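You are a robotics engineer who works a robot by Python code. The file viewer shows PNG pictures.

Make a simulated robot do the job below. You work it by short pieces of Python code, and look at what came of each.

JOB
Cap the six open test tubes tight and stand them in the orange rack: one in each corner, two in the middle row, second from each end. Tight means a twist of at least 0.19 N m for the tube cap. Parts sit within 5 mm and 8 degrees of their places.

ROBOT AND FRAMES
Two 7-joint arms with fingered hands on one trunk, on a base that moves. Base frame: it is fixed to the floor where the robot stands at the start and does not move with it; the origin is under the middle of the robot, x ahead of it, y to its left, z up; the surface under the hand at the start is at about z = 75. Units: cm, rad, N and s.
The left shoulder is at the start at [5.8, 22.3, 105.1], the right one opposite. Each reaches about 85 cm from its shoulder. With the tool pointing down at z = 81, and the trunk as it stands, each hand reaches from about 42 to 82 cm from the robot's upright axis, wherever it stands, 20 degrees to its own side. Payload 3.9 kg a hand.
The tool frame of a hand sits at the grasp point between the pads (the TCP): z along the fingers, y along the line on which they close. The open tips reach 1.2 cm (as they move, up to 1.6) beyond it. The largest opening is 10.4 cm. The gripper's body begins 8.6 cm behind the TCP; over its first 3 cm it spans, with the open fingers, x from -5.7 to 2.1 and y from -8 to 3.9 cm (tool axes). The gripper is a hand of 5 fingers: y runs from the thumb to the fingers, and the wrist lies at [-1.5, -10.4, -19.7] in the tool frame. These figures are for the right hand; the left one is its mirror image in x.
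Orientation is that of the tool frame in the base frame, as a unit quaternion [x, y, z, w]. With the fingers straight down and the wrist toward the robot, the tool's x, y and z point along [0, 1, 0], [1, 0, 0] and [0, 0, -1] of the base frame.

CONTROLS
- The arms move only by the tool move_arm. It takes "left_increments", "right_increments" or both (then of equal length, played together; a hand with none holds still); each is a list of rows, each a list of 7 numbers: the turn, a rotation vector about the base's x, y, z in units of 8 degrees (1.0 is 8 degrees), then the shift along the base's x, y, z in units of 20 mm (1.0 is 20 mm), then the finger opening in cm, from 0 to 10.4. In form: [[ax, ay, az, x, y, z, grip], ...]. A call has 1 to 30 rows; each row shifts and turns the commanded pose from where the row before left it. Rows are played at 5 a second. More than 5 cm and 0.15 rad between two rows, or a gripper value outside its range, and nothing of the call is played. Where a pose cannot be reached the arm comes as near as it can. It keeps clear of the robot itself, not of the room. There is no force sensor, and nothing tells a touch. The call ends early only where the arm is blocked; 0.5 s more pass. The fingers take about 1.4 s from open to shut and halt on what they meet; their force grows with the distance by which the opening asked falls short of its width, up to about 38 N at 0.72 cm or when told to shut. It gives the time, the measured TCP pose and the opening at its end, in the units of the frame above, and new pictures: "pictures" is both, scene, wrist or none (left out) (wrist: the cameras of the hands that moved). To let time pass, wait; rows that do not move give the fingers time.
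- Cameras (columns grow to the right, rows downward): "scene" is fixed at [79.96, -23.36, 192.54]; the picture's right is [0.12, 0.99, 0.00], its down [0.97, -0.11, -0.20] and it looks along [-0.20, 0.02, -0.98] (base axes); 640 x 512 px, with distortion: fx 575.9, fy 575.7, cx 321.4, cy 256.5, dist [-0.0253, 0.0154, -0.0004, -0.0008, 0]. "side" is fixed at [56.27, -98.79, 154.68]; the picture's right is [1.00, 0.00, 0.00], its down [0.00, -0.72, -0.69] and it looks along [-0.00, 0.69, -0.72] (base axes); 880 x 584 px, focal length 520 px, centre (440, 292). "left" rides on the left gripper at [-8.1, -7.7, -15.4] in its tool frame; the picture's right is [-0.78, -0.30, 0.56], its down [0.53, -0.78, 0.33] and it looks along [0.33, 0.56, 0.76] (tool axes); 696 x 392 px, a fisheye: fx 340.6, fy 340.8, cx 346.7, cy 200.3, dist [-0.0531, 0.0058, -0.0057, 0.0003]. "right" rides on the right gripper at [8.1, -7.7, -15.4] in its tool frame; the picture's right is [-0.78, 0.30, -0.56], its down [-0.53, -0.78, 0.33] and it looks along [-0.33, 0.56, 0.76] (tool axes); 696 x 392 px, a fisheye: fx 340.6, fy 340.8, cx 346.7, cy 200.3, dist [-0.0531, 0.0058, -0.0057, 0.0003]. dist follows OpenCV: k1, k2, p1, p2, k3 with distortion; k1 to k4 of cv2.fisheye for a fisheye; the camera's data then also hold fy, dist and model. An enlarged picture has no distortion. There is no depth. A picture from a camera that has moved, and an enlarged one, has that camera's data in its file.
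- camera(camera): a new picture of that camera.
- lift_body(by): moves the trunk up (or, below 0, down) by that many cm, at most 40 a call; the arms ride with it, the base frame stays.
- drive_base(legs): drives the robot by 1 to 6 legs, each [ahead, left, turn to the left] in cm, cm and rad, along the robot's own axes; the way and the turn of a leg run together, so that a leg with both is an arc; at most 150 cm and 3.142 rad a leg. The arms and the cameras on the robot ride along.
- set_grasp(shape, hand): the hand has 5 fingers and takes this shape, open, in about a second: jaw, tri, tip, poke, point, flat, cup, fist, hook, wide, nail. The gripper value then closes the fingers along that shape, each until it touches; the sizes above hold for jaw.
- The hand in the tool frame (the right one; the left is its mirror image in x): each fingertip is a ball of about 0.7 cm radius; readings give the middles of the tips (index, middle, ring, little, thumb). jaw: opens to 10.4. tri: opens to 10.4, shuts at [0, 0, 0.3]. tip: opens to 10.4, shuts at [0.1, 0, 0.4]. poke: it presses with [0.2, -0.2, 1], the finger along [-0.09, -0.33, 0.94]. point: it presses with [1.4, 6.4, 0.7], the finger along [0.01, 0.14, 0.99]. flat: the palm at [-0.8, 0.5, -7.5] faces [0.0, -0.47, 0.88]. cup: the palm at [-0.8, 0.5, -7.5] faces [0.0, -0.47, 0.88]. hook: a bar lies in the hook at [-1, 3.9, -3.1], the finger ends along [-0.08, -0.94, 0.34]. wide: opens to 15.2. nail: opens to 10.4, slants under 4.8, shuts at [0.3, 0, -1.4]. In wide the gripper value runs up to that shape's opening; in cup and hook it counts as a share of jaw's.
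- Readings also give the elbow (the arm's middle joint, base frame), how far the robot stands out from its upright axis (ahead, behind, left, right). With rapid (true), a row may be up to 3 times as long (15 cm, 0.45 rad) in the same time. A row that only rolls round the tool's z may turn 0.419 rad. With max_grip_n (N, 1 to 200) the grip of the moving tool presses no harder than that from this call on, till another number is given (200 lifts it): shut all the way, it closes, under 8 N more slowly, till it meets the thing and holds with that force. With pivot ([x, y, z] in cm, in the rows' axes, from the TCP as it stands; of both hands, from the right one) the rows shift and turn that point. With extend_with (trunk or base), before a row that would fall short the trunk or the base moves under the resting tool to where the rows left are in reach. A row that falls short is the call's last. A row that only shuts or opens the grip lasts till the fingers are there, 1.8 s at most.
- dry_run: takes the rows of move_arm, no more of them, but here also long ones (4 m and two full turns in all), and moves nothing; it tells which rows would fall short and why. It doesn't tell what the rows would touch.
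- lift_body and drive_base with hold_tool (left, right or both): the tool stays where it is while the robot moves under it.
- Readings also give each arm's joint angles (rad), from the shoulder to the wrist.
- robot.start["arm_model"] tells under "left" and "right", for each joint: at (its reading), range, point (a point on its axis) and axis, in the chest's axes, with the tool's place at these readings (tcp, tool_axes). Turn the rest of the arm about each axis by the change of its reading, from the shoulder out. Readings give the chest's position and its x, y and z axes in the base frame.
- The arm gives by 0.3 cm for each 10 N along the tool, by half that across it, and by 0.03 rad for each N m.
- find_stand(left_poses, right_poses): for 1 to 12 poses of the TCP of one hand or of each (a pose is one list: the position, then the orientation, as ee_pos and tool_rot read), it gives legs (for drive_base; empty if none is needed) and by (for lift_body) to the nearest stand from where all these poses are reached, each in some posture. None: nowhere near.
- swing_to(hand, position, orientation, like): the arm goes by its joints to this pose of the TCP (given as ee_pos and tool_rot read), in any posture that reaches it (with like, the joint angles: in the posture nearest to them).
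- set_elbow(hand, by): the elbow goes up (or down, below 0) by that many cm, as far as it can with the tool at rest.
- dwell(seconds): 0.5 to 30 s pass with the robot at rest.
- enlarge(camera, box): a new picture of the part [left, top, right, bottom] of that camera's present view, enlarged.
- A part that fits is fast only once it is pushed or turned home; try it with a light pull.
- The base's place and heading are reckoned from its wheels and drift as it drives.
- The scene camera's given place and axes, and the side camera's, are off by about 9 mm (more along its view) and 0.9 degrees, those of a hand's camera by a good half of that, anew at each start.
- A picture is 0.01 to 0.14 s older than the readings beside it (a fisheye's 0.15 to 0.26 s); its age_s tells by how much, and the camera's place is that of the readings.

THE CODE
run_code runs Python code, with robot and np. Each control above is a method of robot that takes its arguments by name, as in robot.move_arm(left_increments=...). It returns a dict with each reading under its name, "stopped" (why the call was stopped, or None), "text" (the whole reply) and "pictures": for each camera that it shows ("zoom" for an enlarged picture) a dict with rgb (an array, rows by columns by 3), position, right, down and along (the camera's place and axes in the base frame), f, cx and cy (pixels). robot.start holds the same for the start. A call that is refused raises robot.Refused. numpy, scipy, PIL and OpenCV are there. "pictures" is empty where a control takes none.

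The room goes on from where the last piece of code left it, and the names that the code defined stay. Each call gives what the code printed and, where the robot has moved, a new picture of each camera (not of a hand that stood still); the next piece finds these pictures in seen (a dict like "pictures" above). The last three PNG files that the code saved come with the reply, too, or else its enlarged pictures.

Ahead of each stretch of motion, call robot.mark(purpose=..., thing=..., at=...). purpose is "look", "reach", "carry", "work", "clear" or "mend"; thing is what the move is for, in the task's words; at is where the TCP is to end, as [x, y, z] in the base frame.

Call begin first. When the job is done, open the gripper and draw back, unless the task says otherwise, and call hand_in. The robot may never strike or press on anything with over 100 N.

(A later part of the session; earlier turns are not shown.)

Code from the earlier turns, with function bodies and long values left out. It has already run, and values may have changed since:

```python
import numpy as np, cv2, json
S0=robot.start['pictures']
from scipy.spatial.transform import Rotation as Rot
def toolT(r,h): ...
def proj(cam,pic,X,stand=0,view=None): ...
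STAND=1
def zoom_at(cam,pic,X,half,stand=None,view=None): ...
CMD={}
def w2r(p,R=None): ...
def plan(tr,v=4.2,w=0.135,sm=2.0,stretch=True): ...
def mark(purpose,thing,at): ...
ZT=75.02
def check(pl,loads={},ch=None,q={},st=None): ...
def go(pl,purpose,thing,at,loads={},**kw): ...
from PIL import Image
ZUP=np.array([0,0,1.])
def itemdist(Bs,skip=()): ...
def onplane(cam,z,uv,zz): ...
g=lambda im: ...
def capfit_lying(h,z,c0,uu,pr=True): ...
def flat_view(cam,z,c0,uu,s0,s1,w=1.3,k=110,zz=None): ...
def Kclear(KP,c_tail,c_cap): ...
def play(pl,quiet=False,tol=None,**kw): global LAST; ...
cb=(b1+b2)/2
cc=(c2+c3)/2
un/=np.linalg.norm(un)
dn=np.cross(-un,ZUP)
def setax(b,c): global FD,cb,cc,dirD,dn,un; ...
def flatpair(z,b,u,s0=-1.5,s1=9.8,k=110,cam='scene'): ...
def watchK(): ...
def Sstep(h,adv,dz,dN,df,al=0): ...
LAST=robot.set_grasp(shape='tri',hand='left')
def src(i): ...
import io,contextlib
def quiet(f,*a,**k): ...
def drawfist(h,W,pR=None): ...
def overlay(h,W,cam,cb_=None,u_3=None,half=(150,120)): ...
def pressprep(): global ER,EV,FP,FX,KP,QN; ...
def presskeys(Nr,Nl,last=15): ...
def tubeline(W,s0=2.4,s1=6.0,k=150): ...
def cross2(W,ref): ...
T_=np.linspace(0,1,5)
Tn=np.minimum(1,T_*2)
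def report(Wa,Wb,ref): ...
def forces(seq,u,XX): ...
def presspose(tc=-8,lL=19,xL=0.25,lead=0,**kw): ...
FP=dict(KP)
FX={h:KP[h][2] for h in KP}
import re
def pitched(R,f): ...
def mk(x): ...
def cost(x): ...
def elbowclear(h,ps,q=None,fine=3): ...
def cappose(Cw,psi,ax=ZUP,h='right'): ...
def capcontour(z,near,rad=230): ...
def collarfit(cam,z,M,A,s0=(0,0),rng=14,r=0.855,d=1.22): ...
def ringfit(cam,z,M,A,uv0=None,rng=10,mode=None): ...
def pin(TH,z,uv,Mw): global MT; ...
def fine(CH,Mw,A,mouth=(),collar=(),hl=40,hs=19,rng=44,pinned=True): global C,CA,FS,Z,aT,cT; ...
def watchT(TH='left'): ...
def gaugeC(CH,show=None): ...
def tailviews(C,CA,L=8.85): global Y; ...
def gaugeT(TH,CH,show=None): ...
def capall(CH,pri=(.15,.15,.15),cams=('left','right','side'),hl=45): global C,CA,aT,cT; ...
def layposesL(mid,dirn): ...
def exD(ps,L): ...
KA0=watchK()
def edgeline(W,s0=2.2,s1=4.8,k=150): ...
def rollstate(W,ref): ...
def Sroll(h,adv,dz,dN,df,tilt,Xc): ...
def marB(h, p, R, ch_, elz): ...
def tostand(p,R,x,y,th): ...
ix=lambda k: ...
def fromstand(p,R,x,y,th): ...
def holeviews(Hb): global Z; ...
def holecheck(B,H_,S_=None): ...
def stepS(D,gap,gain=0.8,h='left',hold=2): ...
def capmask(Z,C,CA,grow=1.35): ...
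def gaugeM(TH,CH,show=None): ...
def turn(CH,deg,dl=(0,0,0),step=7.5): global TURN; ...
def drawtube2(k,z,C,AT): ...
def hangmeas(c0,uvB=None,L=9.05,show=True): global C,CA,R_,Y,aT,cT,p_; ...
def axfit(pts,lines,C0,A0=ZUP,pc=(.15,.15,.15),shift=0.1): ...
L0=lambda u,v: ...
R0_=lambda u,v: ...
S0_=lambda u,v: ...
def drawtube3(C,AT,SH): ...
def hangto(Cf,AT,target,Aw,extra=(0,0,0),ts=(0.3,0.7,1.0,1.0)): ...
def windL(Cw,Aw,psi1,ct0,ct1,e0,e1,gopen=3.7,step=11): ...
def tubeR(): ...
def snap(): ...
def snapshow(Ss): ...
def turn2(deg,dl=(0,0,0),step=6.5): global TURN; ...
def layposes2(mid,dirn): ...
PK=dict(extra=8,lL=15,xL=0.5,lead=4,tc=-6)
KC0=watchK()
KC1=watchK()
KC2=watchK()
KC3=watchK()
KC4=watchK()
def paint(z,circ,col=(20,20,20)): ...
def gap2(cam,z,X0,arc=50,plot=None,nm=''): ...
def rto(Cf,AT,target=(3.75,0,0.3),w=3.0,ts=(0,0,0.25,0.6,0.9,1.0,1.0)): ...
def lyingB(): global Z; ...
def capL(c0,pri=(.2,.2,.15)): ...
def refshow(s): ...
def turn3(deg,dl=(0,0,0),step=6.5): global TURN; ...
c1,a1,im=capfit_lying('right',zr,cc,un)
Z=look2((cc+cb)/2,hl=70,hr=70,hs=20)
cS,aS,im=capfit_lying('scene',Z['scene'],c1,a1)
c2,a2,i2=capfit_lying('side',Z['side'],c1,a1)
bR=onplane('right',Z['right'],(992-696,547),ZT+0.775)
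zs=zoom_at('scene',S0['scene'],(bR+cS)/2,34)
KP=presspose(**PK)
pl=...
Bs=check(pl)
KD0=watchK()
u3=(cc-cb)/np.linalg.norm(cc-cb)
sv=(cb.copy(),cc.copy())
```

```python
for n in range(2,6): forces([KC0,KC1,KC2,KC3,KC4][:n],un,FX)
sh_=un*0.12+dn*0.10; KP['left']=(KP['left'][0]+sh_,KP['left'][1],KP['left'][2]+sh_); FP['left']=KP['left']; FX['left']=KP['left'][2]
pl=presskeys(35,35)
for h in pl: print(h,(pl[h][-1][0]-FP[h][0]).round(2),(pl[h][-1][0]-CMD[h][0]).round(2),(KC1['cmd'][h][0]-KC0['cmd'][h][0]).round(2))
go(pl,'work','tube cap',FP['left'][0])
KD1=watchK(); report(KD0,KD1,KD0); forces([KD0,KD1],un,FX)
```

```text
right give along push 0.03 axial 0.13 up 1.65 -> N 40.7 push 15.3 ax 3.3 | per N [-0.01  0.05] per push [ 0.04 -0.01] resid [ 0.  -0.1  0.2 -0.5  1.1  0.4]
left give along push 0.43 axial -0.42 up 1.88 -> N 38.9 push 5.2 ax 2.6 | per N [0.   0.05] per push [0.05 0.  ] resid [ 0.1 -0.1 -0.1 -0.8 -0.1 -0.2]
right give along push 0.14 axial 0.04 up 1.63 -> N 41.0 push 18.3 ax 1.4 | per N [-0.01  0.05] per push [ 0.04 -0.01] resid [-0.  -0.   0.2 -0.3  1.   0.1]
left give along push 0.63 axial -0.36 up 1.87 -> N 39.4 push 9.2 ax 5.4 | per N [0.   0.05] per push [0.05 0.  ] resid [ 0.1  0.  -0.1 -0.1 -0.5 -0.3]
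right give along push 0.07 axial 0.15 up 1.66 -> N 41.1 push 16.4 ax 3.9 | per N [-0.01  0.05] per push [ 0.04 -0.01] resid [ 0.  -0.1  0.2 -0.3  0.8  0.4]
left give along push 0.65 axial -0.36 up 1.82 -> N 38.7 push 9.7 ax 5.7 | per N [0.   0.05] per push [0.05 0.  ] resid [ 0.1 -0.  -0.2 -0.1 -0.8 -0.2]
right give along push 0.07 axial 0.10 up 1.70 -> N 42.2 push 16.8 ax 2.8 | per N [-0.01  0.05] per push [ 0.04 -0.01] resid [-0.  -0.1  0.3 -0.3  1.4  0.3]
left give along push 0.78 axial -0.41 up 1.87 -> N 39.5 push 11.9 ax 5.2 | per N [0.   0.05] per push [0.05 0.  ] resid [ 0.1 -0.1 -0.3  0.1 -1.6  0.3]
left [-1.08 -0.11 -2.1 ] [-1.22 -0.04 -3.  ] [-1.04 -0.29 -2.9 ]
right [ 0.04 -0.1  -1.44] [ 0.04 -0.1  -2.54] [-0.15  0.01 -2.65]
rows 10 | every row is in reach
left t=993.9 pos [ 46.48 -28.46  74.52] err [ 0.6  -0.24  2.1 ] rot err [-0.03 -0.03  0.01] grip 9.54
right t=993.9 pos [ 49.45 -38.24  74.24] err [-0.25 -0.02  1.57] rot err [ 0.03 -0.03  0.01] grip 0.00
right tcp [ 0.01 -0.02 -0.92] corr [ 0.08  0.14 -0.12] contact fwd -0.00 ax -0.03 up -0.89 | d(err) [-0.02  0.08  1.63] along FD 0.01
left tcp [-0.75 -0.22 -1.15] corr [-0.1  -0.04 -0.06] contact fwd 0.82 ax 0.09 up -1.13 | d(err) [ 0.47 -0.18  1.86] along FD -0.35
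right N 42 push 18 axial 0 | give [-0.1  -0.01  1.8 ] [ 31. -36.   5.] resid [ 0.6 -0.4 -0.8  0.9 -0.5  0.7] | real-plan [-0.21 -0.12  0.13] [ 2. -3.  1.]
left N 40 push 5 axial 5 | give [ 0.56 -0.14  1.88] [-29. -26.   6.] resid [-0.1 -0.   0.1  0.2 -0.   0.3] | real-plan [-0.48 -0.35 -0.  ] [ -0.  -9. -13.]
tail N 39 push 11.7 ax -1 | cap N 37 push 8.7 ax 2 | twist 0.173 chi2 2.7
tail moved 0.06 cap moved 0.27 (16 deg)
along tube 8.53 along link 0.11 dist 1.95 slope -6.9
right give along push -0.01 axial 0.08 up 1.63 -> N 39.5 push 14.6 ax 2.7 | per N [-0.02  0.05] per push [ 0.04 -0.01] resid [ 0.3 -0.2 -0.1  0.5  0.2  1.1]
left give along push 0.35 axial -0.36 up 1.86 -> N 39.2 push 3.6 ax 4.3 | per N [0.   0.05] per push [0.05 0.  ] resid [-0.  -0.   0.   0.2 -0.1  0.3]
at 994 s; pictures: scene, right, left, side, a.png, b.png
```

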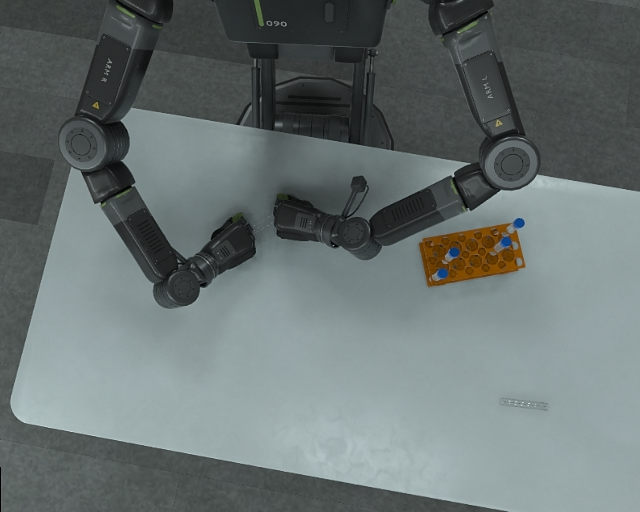

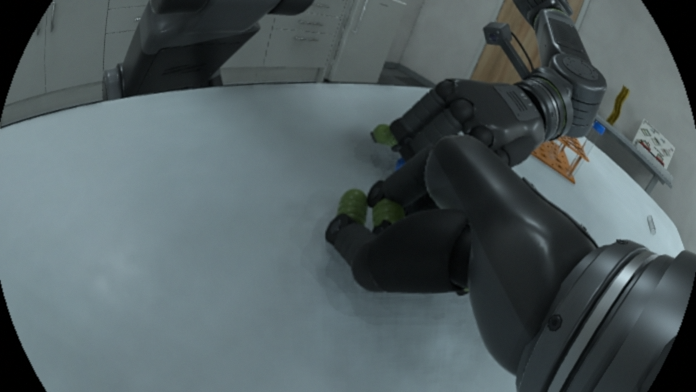

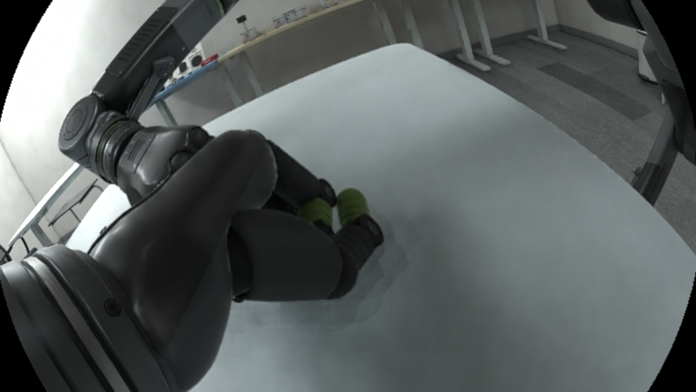

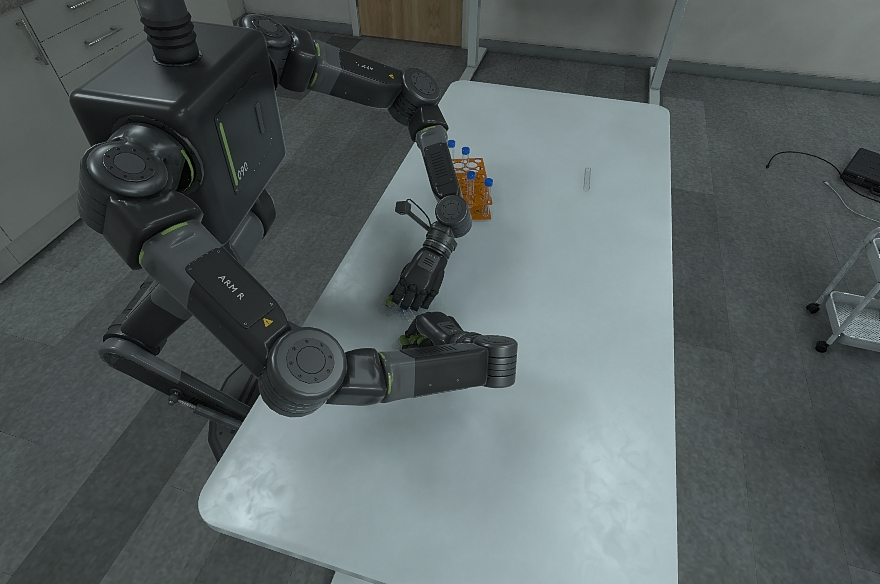

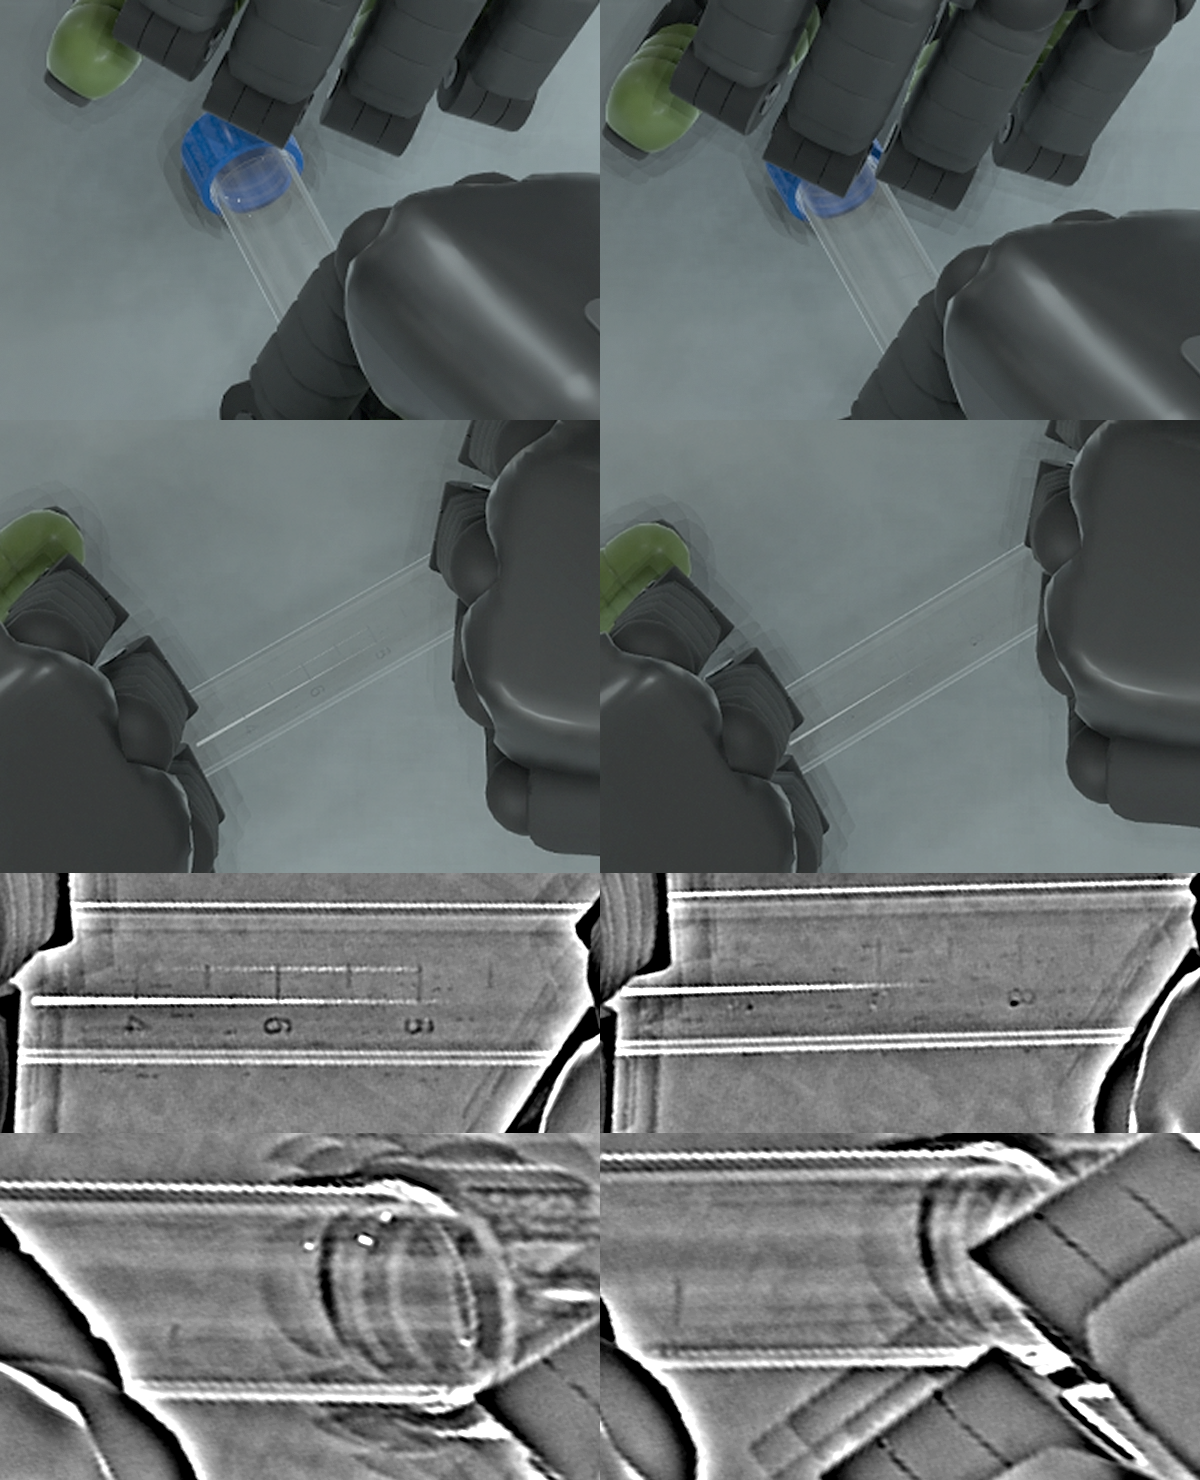

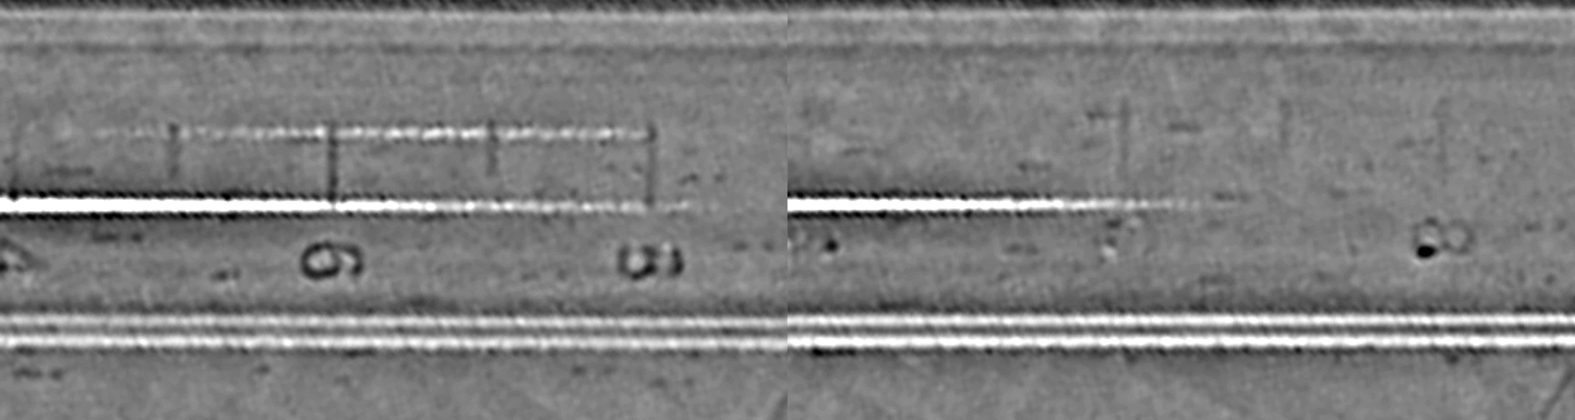

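```python
def marksrow(Ws,ref,b0,c0,s0=3.2,s1=5.9,k=140):
    sv=(cb.copy(),cc.copy()); quiet(setax,b0,c0); ims=[]
    for W_ in Ws:
        with contextlib.redirect_stdout(io.StringIO()): tm,cm=rollstate(W_,ref) if W_ is not ref else (0,0)
        b=cb+dn*tm; u=(cc+dn*cm-b)*[1,1,0]; u/=np.linalg.norm(u); f=flat_view('scene',W_['scene'],b,u,s0,s1,w=1.3,k=k); f=cv2.cvtColor(f,cv2.COLOR_GRAY2RGB) if f.ndim==2 else f
        f=f.copy(); cv2.putText(f,'%.2f %.2f'%(tm,cm),(5,20),0,0.7,(255,0,0),2); ims.append(f)
    quiet(setax,*sv); return np.hstack(ims)
a=marksrow([KC0,KC1,KC2,KC3,KC4],KC0,np.array([52.58,-36.65,75.8]),np.array([48.76,-28.70,76])); Image.fromarray(a).save('a.png'); print(a.shape)
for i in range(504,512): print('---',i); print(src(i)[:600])
```

```text
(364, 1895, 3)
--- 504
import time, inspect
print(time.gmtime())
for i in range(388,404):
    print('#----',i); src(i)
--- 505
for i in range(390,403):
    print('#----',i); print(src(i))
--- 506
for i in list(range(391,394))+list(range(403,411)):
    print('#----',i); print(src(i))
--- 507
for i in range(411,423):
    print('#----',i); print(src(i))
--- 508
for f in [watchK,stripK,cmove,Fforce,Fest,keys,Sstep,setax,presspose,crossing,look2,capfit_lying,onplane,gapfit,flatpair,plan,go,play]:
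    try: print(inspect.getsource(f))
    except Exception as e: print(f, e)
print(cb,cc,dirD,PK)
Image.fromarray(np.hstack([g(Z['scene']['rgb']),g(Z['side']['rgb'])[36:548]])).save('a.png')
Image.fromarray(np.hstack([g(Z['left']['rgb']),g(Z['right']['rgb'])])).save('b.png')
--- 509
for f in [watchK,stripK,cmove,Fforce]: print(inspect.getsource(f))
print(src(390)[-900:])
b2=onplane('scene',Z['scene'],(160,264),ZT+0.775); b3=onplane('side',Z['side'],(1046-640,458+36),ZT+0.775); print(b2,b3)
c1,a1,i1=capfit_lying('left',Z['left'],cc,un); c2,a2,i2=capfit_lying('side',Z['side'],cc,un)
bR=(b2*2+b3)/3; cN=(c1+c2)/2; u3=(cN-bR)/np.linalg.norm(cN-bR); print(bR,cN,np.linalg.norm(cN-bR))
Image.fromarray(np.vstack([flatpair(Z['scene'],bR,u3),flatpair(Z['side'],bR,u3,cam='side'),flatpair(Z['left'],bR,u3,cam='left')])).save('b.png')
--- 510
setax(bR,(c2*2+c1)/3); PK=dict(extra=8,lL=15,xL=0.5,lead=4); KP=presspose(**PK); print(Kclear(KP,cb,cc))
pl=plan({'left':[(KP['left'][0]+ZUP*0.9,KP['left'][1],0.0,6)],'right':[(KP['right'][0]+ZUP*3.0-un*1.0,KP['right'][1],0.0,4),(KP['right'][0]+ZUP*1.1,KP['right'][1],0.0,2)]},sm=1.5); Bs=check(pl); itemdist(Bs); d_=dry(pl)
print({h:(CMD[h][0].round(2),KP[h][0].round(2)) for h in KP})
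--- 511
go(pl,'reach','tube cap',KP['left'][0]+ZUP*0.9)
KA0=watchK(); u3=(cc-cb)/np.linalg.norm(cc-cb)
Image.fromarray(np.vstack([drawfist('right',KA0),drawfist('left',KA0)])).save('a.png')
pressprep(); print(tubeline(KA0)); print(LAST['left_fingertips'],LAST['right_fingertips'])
at 994 s; pictures: b.png, a.png
```

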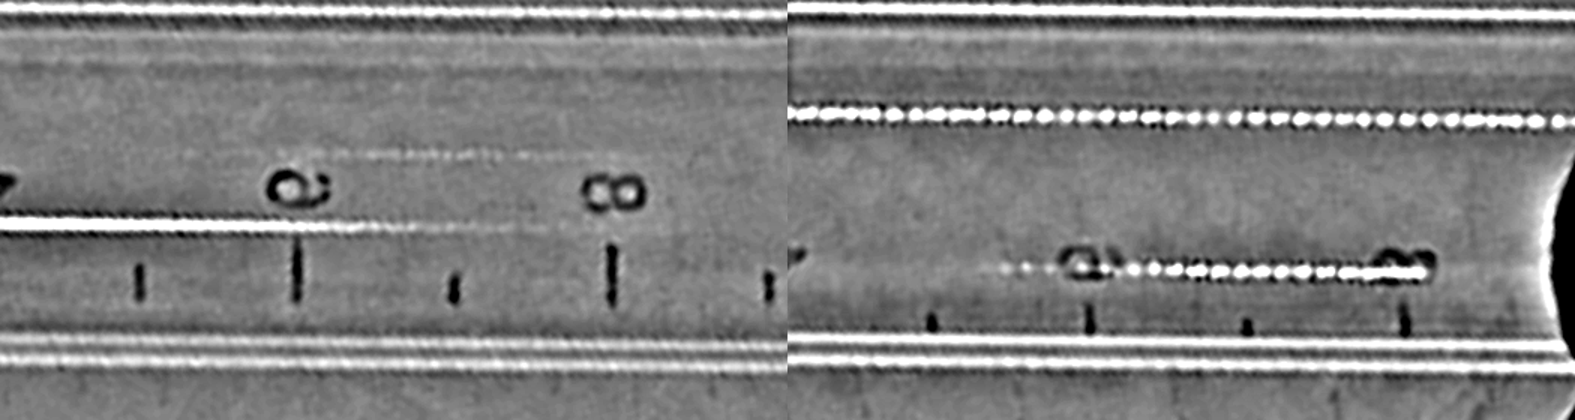

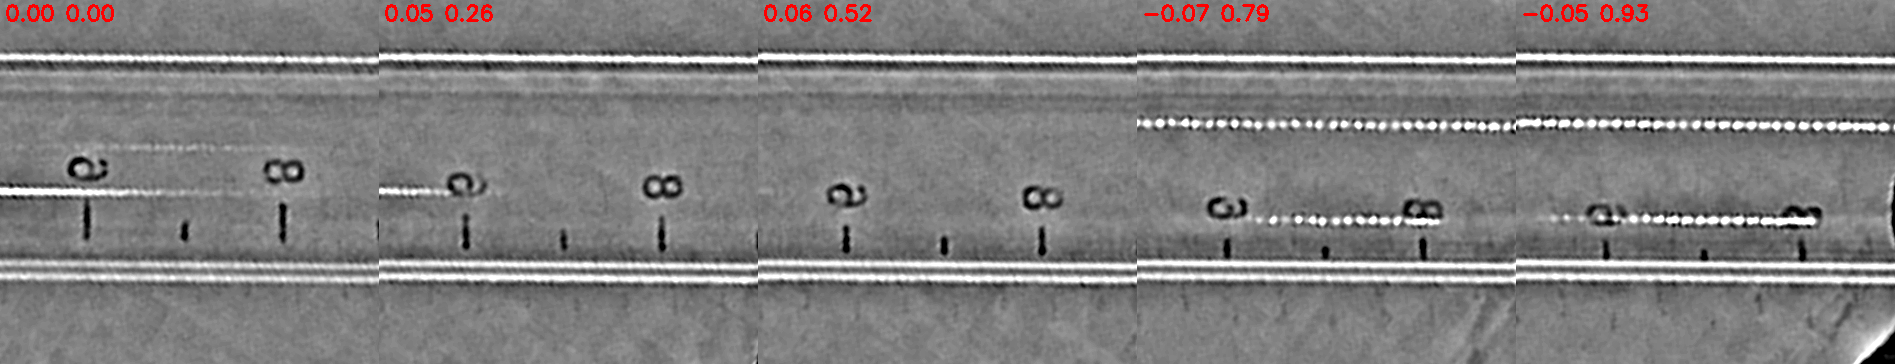

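```python
pl={'left':[Sstep('left',0.62*t,-0.03*t,0*n,6*t) for t,n in zip(T_,Tn)],'right':[Sstep('right',0.05*t,0.03*n,0.6*n,2*t) for t,n in zip(T_,Tn)]}
mark('work','tube cap',FP['left'][0]); play(pl)
KD2=watchK(); report(KD1,KD2,KD0); forces([KD0,KD1,KD2],un,FX)
```

```text
left t=995.3 pos [ 45.9  -28.55  74.44] err [ 0.58 -0.07  1.99] rot err [-0.02 -0.02  0.01] grip 9.54
right t=995.3 pos [ 49.63 -38.1   74.07] err [-0.12  0.1   1.43] rot err [ 0.03 -0.03  0.01] grip 0.00
right tcp [-0.05 -0.05 -0.04] corr [-0.23 -0.19  0.13] contact fwd -0.07 ax -0.01 up -0.04 | d(err) [-0.09 -0.07 -0.01] along FD -0.11
left tcp [-0.54 -0.17 -0.  ] corr [ 0.04 -0.08  0.08] contact fwd 0.58 ax 0.05 up -0.01 | d(err) [ 0.02  0.09 -0.03] along FD -0.06
right N 40 push 14 axial 3 | give [0.03 0.11 1.66] [ 32. -37.   9.] resid [ 0.  -0.1  0.1  0.1  0.2  0.1] | real-plan [-0.03  0.02 -0.04] [ 3. -4.  5.]
left N 35 push 7 axial 6 | give [0.55 0.03 1.77] [-21. -25.  11.] resid [ 0.2 -0.6 -0.8 -1.  -0.9  0. ] | real-plan [-1.06 -0.44 -0.08] [ 10.  -9. -15.]
tail N 38 push 11.0 ax 1 | cap N 33 push 8.7 ax 3 | twist 0.167 chi2 3.8
tail moved -0.02 cap moved 0.61 (36 deg)
along tube 8.86 along link -0.15 dist 1.84 slope -5.9
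right give along push 0.10 axial 0.06 up 1.62 -> N 40.3 push 17.8 ax 2.4 | per N [-0.02  0.05] per push [ 0.04 -0.01] resid [ 0.1 -0.1  0.   0.2  0.5  0.5]
left give along push 0.41 axial -0.28 up 1.82 -> N 38.8 push 4.8 ax 6.3 | per N [0.   0.05] per push [0.05 0.  ] resid [ 0.1 -0.2 -0.4 -1.  -1.3  0. ]
at 995 s; pictures: scene, left, side, a.png, b.png
```

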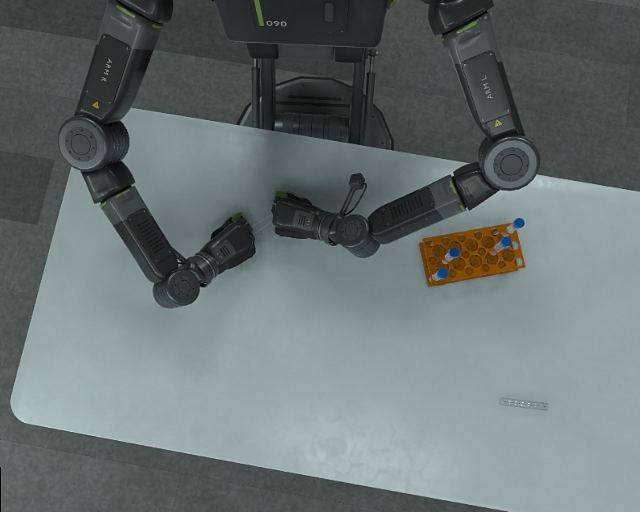

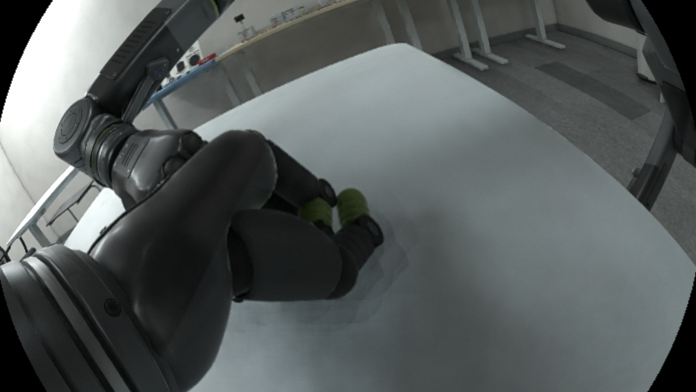

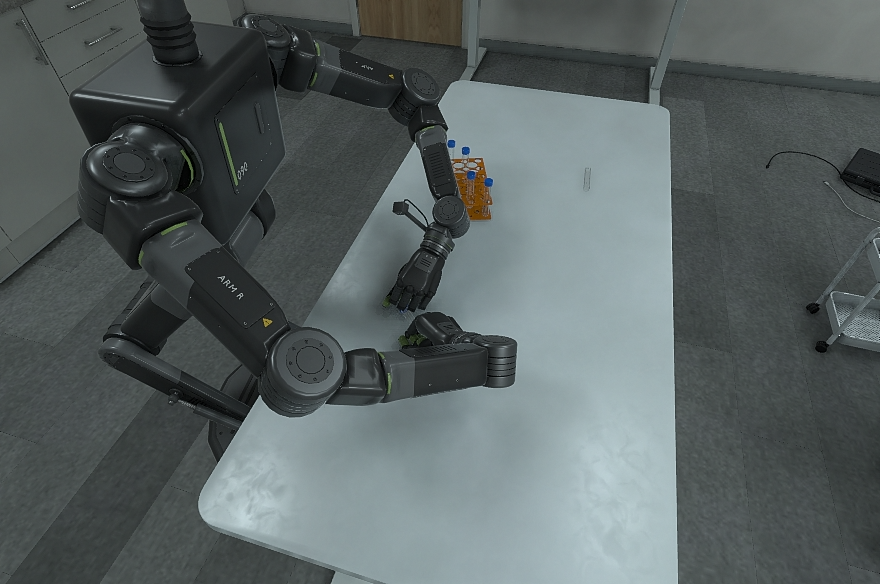

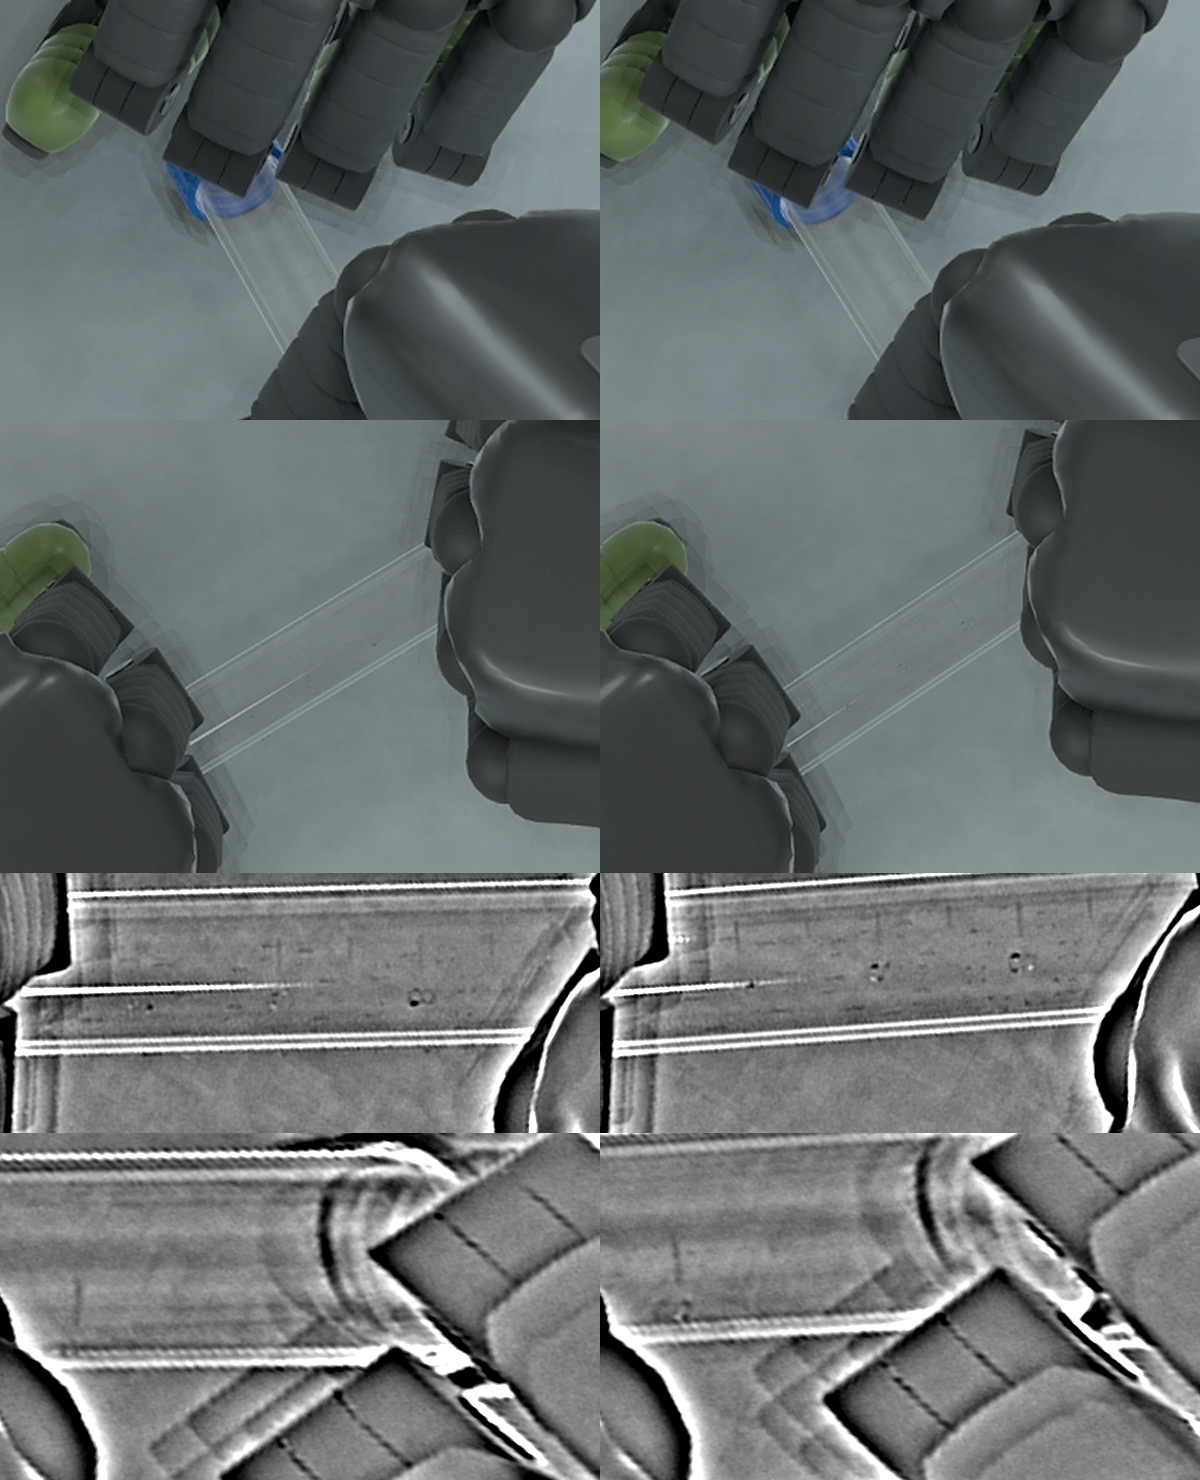

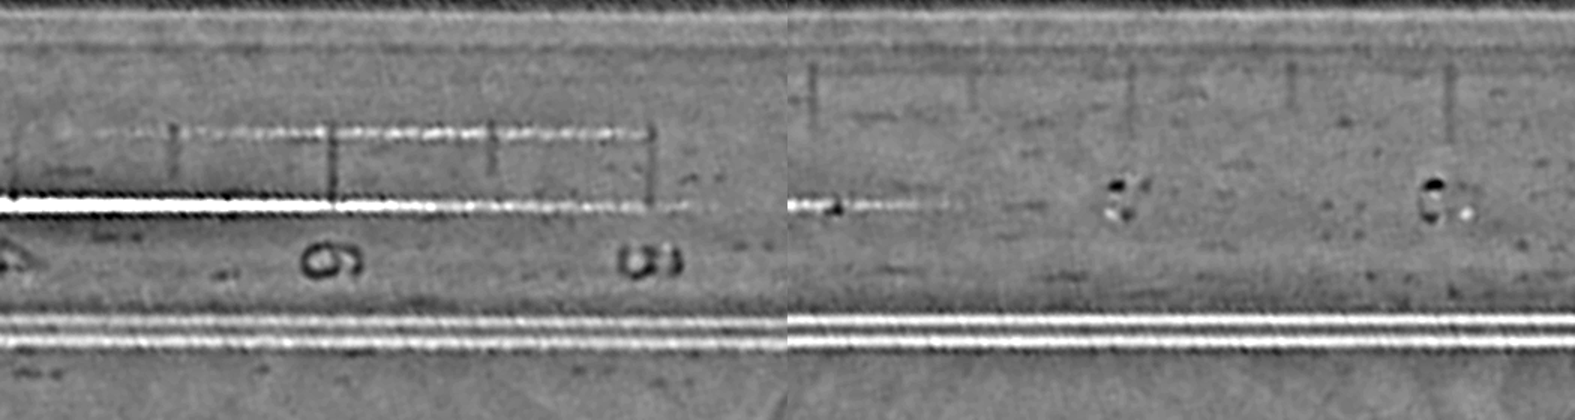

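```python
ks=[k for k in globals() if re.fullmatch(r'K[ABCD]?\d+',k) and isinstance(globals()[k],dict) and 'rd' in globals()[k]]
for k in ks:
    W_=globals()[k]; o=[]
    for h in('right','left'):
        p,R=toolT(W_['rd'],h); e=p-W_['cmd'][h][0]; o.append('%s |e| %.2f z %.2f rot %.0f'%(h[0],np.linalg.norm(e),e[2],1000*np.linalg.norm(Rot.from_matrix(R@W_['cmd'][h][1].T).as_rotvec())))
    print(k,W_['rd']['time'],*o,W_['rd'].get('stopped'))
def cropK(W_,X,cam='scene',r=150,s=3):
    z=W_[cam]; u=proj(cam,z,np.array([X]),STAND)[0].astype(int); im=np.pad(g(z['rgb']),((r,r),(r,r),(0,0))); return cv2.resize(im[u[1]:u[1]+2*r,u[0]:u[0]+2*r],None,fx=s/2,fy=s/2,interpolation=cv2.INTER_CUBIC)
X=cb+un*1.5
Image.fromarray(np.vstack([np.hstack([cropK(W_,X) for W_ in(KC0,KC1,KC2,KC4)]),np.hstack([cropK(W_,X) for W_ in(KD0,KD1,KD2,KD2)])])).save('a.png')
```

```text
K0 353.0 r |e| 0.21 z -0.20 rot 3 l |e| 0.42 z -0.39 rot 3 None
K1 394.5 r |e| 2.04 z 2.03 rot 41 l |e| 1.84 z 1.80 rot 32 None
K2 396.0 r |e| 2.50 z 2.50 rot 52 l |e| 2.37 z 2.26 rot 42 None
K3 396.8 r |e| 2.93 z 2.92 rot 22 l |e| 2.75 z 2.51 rot 52 stopped in row 2 (right hand): the arm was blocked; the commanded pose is now the measured one
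K4 399.1 r |e| 2.05 z 2.05 rot 32 l |e| 1.79 z 1.65 rot 26 None
K5 399.9 r |e| 0.00 z 0.00 rot 0 l |e| 0.00 z 0.00 rot 0 stopped in row 2 (right hand): the arm was blocked; the commanded pose is now the measured one
K6 401.9 r |e| 0.36 z -0.31 rot 21 l |e| 0.28 z -0.20 rot 14 None
K7 404.2 r |e| 0.00 z 0.00 rot 0 l |e| 0.00 z 0.00 rot 0 stopped in row 8 (right hand): the arm was blocked; the commanded pose is now the measured one
K8 406.1 r |e| 0.39 z -0.28 rot 14 l |e| 0.35 z -0.28 rot 12 None
K9 407.8 r |e| 1.96 z 1.96 rot 31 l |e| 0.57 z -0.24 rot 12 None
K10 409.8 r |e| 1.98 z 1.98 rot 35 l |e| 1.69 z 1.68 rot 25 None
K11 411.2 r |e| 1.98 z 1.98 rot 33 l |e| 1.75 z 1.68 rot 26 None
K12 412.4 r |e| 0.00 z 0.00 rot 0 l |e| 0.00 z 0.00 rot 0 stopped in row 4 (right hand): the arm was blocked; the commanded pose is now the measured one
K13 415.5 r |e| 0.37 z -0.21 rot 17 l |e| 0.33 z -0.28 rot 11 None
K14 417.6 r |e| 1.55 z 1.53 rot 38 l |e| 1.41 z 1.38 rot 32 None
K15 418.5 r |e| 0.00 z 0.00 rot 0 l |e| 0.00 z 0.00 rot 0 stopped in row 2 (right hand): the arm was blocked; the commanded pose is now the measured one
K16 421.1 r |e| 0.40 z -0.34 rot 18 l |e| 0.28 z -0.21 rot 12 None
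K17 423.5 r |e| 1.37 z 1.35 rot 37 l |e| 1.96 z 1.82 rot 36 None
K18 424.4 r |e| 0.00 z 0.00 rot 0 l |e| 0.00 z 0.00 rot 0 stopped in row 2 (right hand): the arm was blocked; the commanded pose is now the measured one
KA0 704.5 r |e| 0.19 z -0.16 rot 5 l |e| 0.10 z 0.01 rot 8 None
KA1 707.0 r |e| 1.45 z 1.42 rot 46 l |e| 1.79 z 1.69 rot 42 None
KA2 708.6 r |e| 1.49 z 1.46 rot 47 l |e| 2.04 z 1.85 rot 37 None
KA3 709.9 r |e| 1.53 z 1.49 rot 45 l |e| 1.95 z 1.81 rot 35 None
KB0 556.0 r |e| 1.19 z 1.18 rot 31 l |e| 0.30 z 0.00 rot 3 None
KB1 558.3 r |e| 1.40 z 1.39 rot 46 l |e| 2.10 z 1.95 rot 45 None
KB2 559.7 r |e| 1.58 z 1.56 rot 55 l |e| 2.13 z 1.91 rot 42 None
KA4 711.3 r |e| 1.47 z 1.45 rot 52 l |e| 1.81 z 1.65 rot 34 None
KA5 712.6 r |e| 1.50 z 1.46 rot 53 l |e| 2.02 z 1.89 rot 40 None
KC0 838.7 r |e| 0.16 z -0.04 rot 5 l |e| 0.22 z 0.22 rot 1 None
KC1 841.1 r |e| 1.47 z 1.46 rot 50 l |e| 2.02 z 1.97 rot 34 None
KC2 842.5 r |e| 1.55 z 1.55 rot 50 l |e| 2.10 z 1.95 rot 40 None
KC3 843.6 r |e| 1.53 z 1.52 rot 49 l |e| 2.05 z 1.91 rot 41 None
KC4 844.9 r |e| 1.57 z 1.56 rot 54 l |e| 2.11 z 1.95 rot 41 None
KD0 991.4 r |e| 0.23 z -0.17 rot 6 l |e| 0.22 z 0.19 rot 5 None
KD1 993.9 r |e| 1.59 z 1.57 rot 47 l |e| 2.20 z 2.10 rot 40 None
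KD2 995.3 r |e| 1.44 z 1.43 rot 49 l |e| 2.08 z 1.99 rot 35 None
at 995 s; pictures: a.png
```

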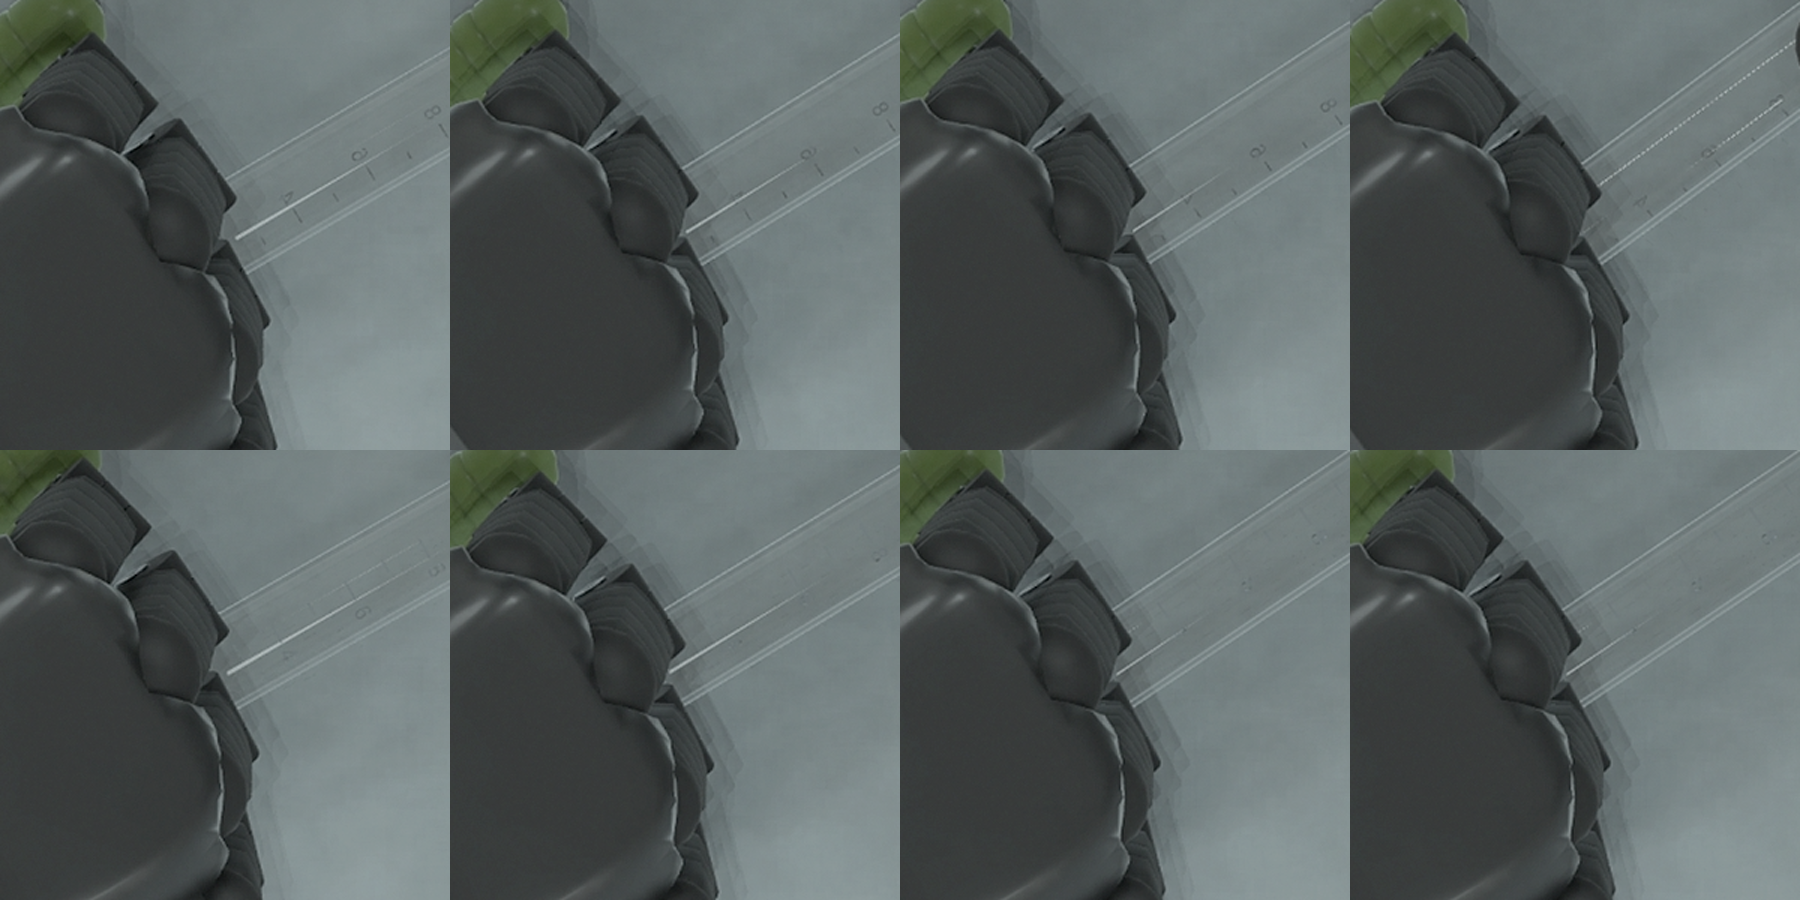

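```python
Xtop=w2r(cb+un*8.65+dn*0.65+ZUP*1.15)
pl={'left':[Sroll('left',0.5*t,0.04*n,0.8*n,4.5*t,2.5*t,Xtop) for t,n in zip(T_,Tn)],'right':[Sstep('right',0.04*t,0.1*n,2.1*n,1.5*t) for t,n in zip(T_,Tn)]}
print((pl['left'][-1][0]-CMD['left'][0]).round(2),T_,Tn)
mark('work','tube cap',FP['left'][0]); play(pl)
KD3=watchK(); report(KD2,KD3,KD0); forces([KD0,KD1,KD2,KD3],un,FX)
```

```text
[-0.36 -0.16 -0.11] [0.   0.25 0.5  0.75 1.  ] [0.  0.5 1.  1.  1. ]
left t=996.6 pos [ 45.71 -28.76  74.47] err [ 0.75 -0.12  2.13] rot err [-0.03 -0.02  0.01] grip 9.54
right t=996.6 pos [ 49.71 -38.29  73.98] err [-0.07 -0.11  1.44] rot err [ 0.04 -0.04  0.01] grip 0.00
right tcp [ 0.11  0.03 -0.04] corr [0.03 0.22 0.05] contact fwd 0.11 ax -0.02 up -0.03 | d(err) [0.08 0.02 0.06] along FD 0.08
left tcp [-0.15 -0.15 -0.05] corr [ 0.04  0.06 -0.08] contact fwd 0.33 ax -0.07 up 0.06 | d(err) [0.21 0.01 0.06] along FD -0.19
right N 42 push 16 axial -1 | give [ 0.07 -0.1   1.67] [ 35. -43.  10.] resid [-0.4  0.2  0.5  0.4  1.1 -0.4] | real-plan [ 0.05 -0.17 -0.13] [ 4. -8.  4.]
left N 38 push 9 axial 5 | give [ 0.71 -0.01  1.91] [-30. -26.   8.] resid [-0.2 -0.5 -0.5  0.9 -1.6  1.1] | real-plan [-1.25 -0.65 -0.05] [ 22. -49. -22.]
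tail N 40 push 13.5 ax -3 | cap N 36 push 10.6 ax 2 | twist 0.204 chi2 11.2
tail moved -0.20 cap moved 0.79 (46 deg)
along tube 8.97 along link -0.40 dist 1.94 slope -3.8
right give along push 0.03 axial 0.04 up 1.67 -> N 41.3 push 16.4 ax 2.1 | per N [-0.02  0.05] per push [ 0.04 -0.01] resid [ 0.1 -0.1  0.1  0.3  1.2  0.5]
left give along push 0.60 axial -0.36 up 1.88 -> N 39.9 push 8.2 ax 5.5 | per N [0.   0.05] per push [0.05 0.  ] resid [-0.1 -0.2 -0.3  0.5 -1.8  1.1]
at 997 s; pictures: scene, side, a.png, b.png
```

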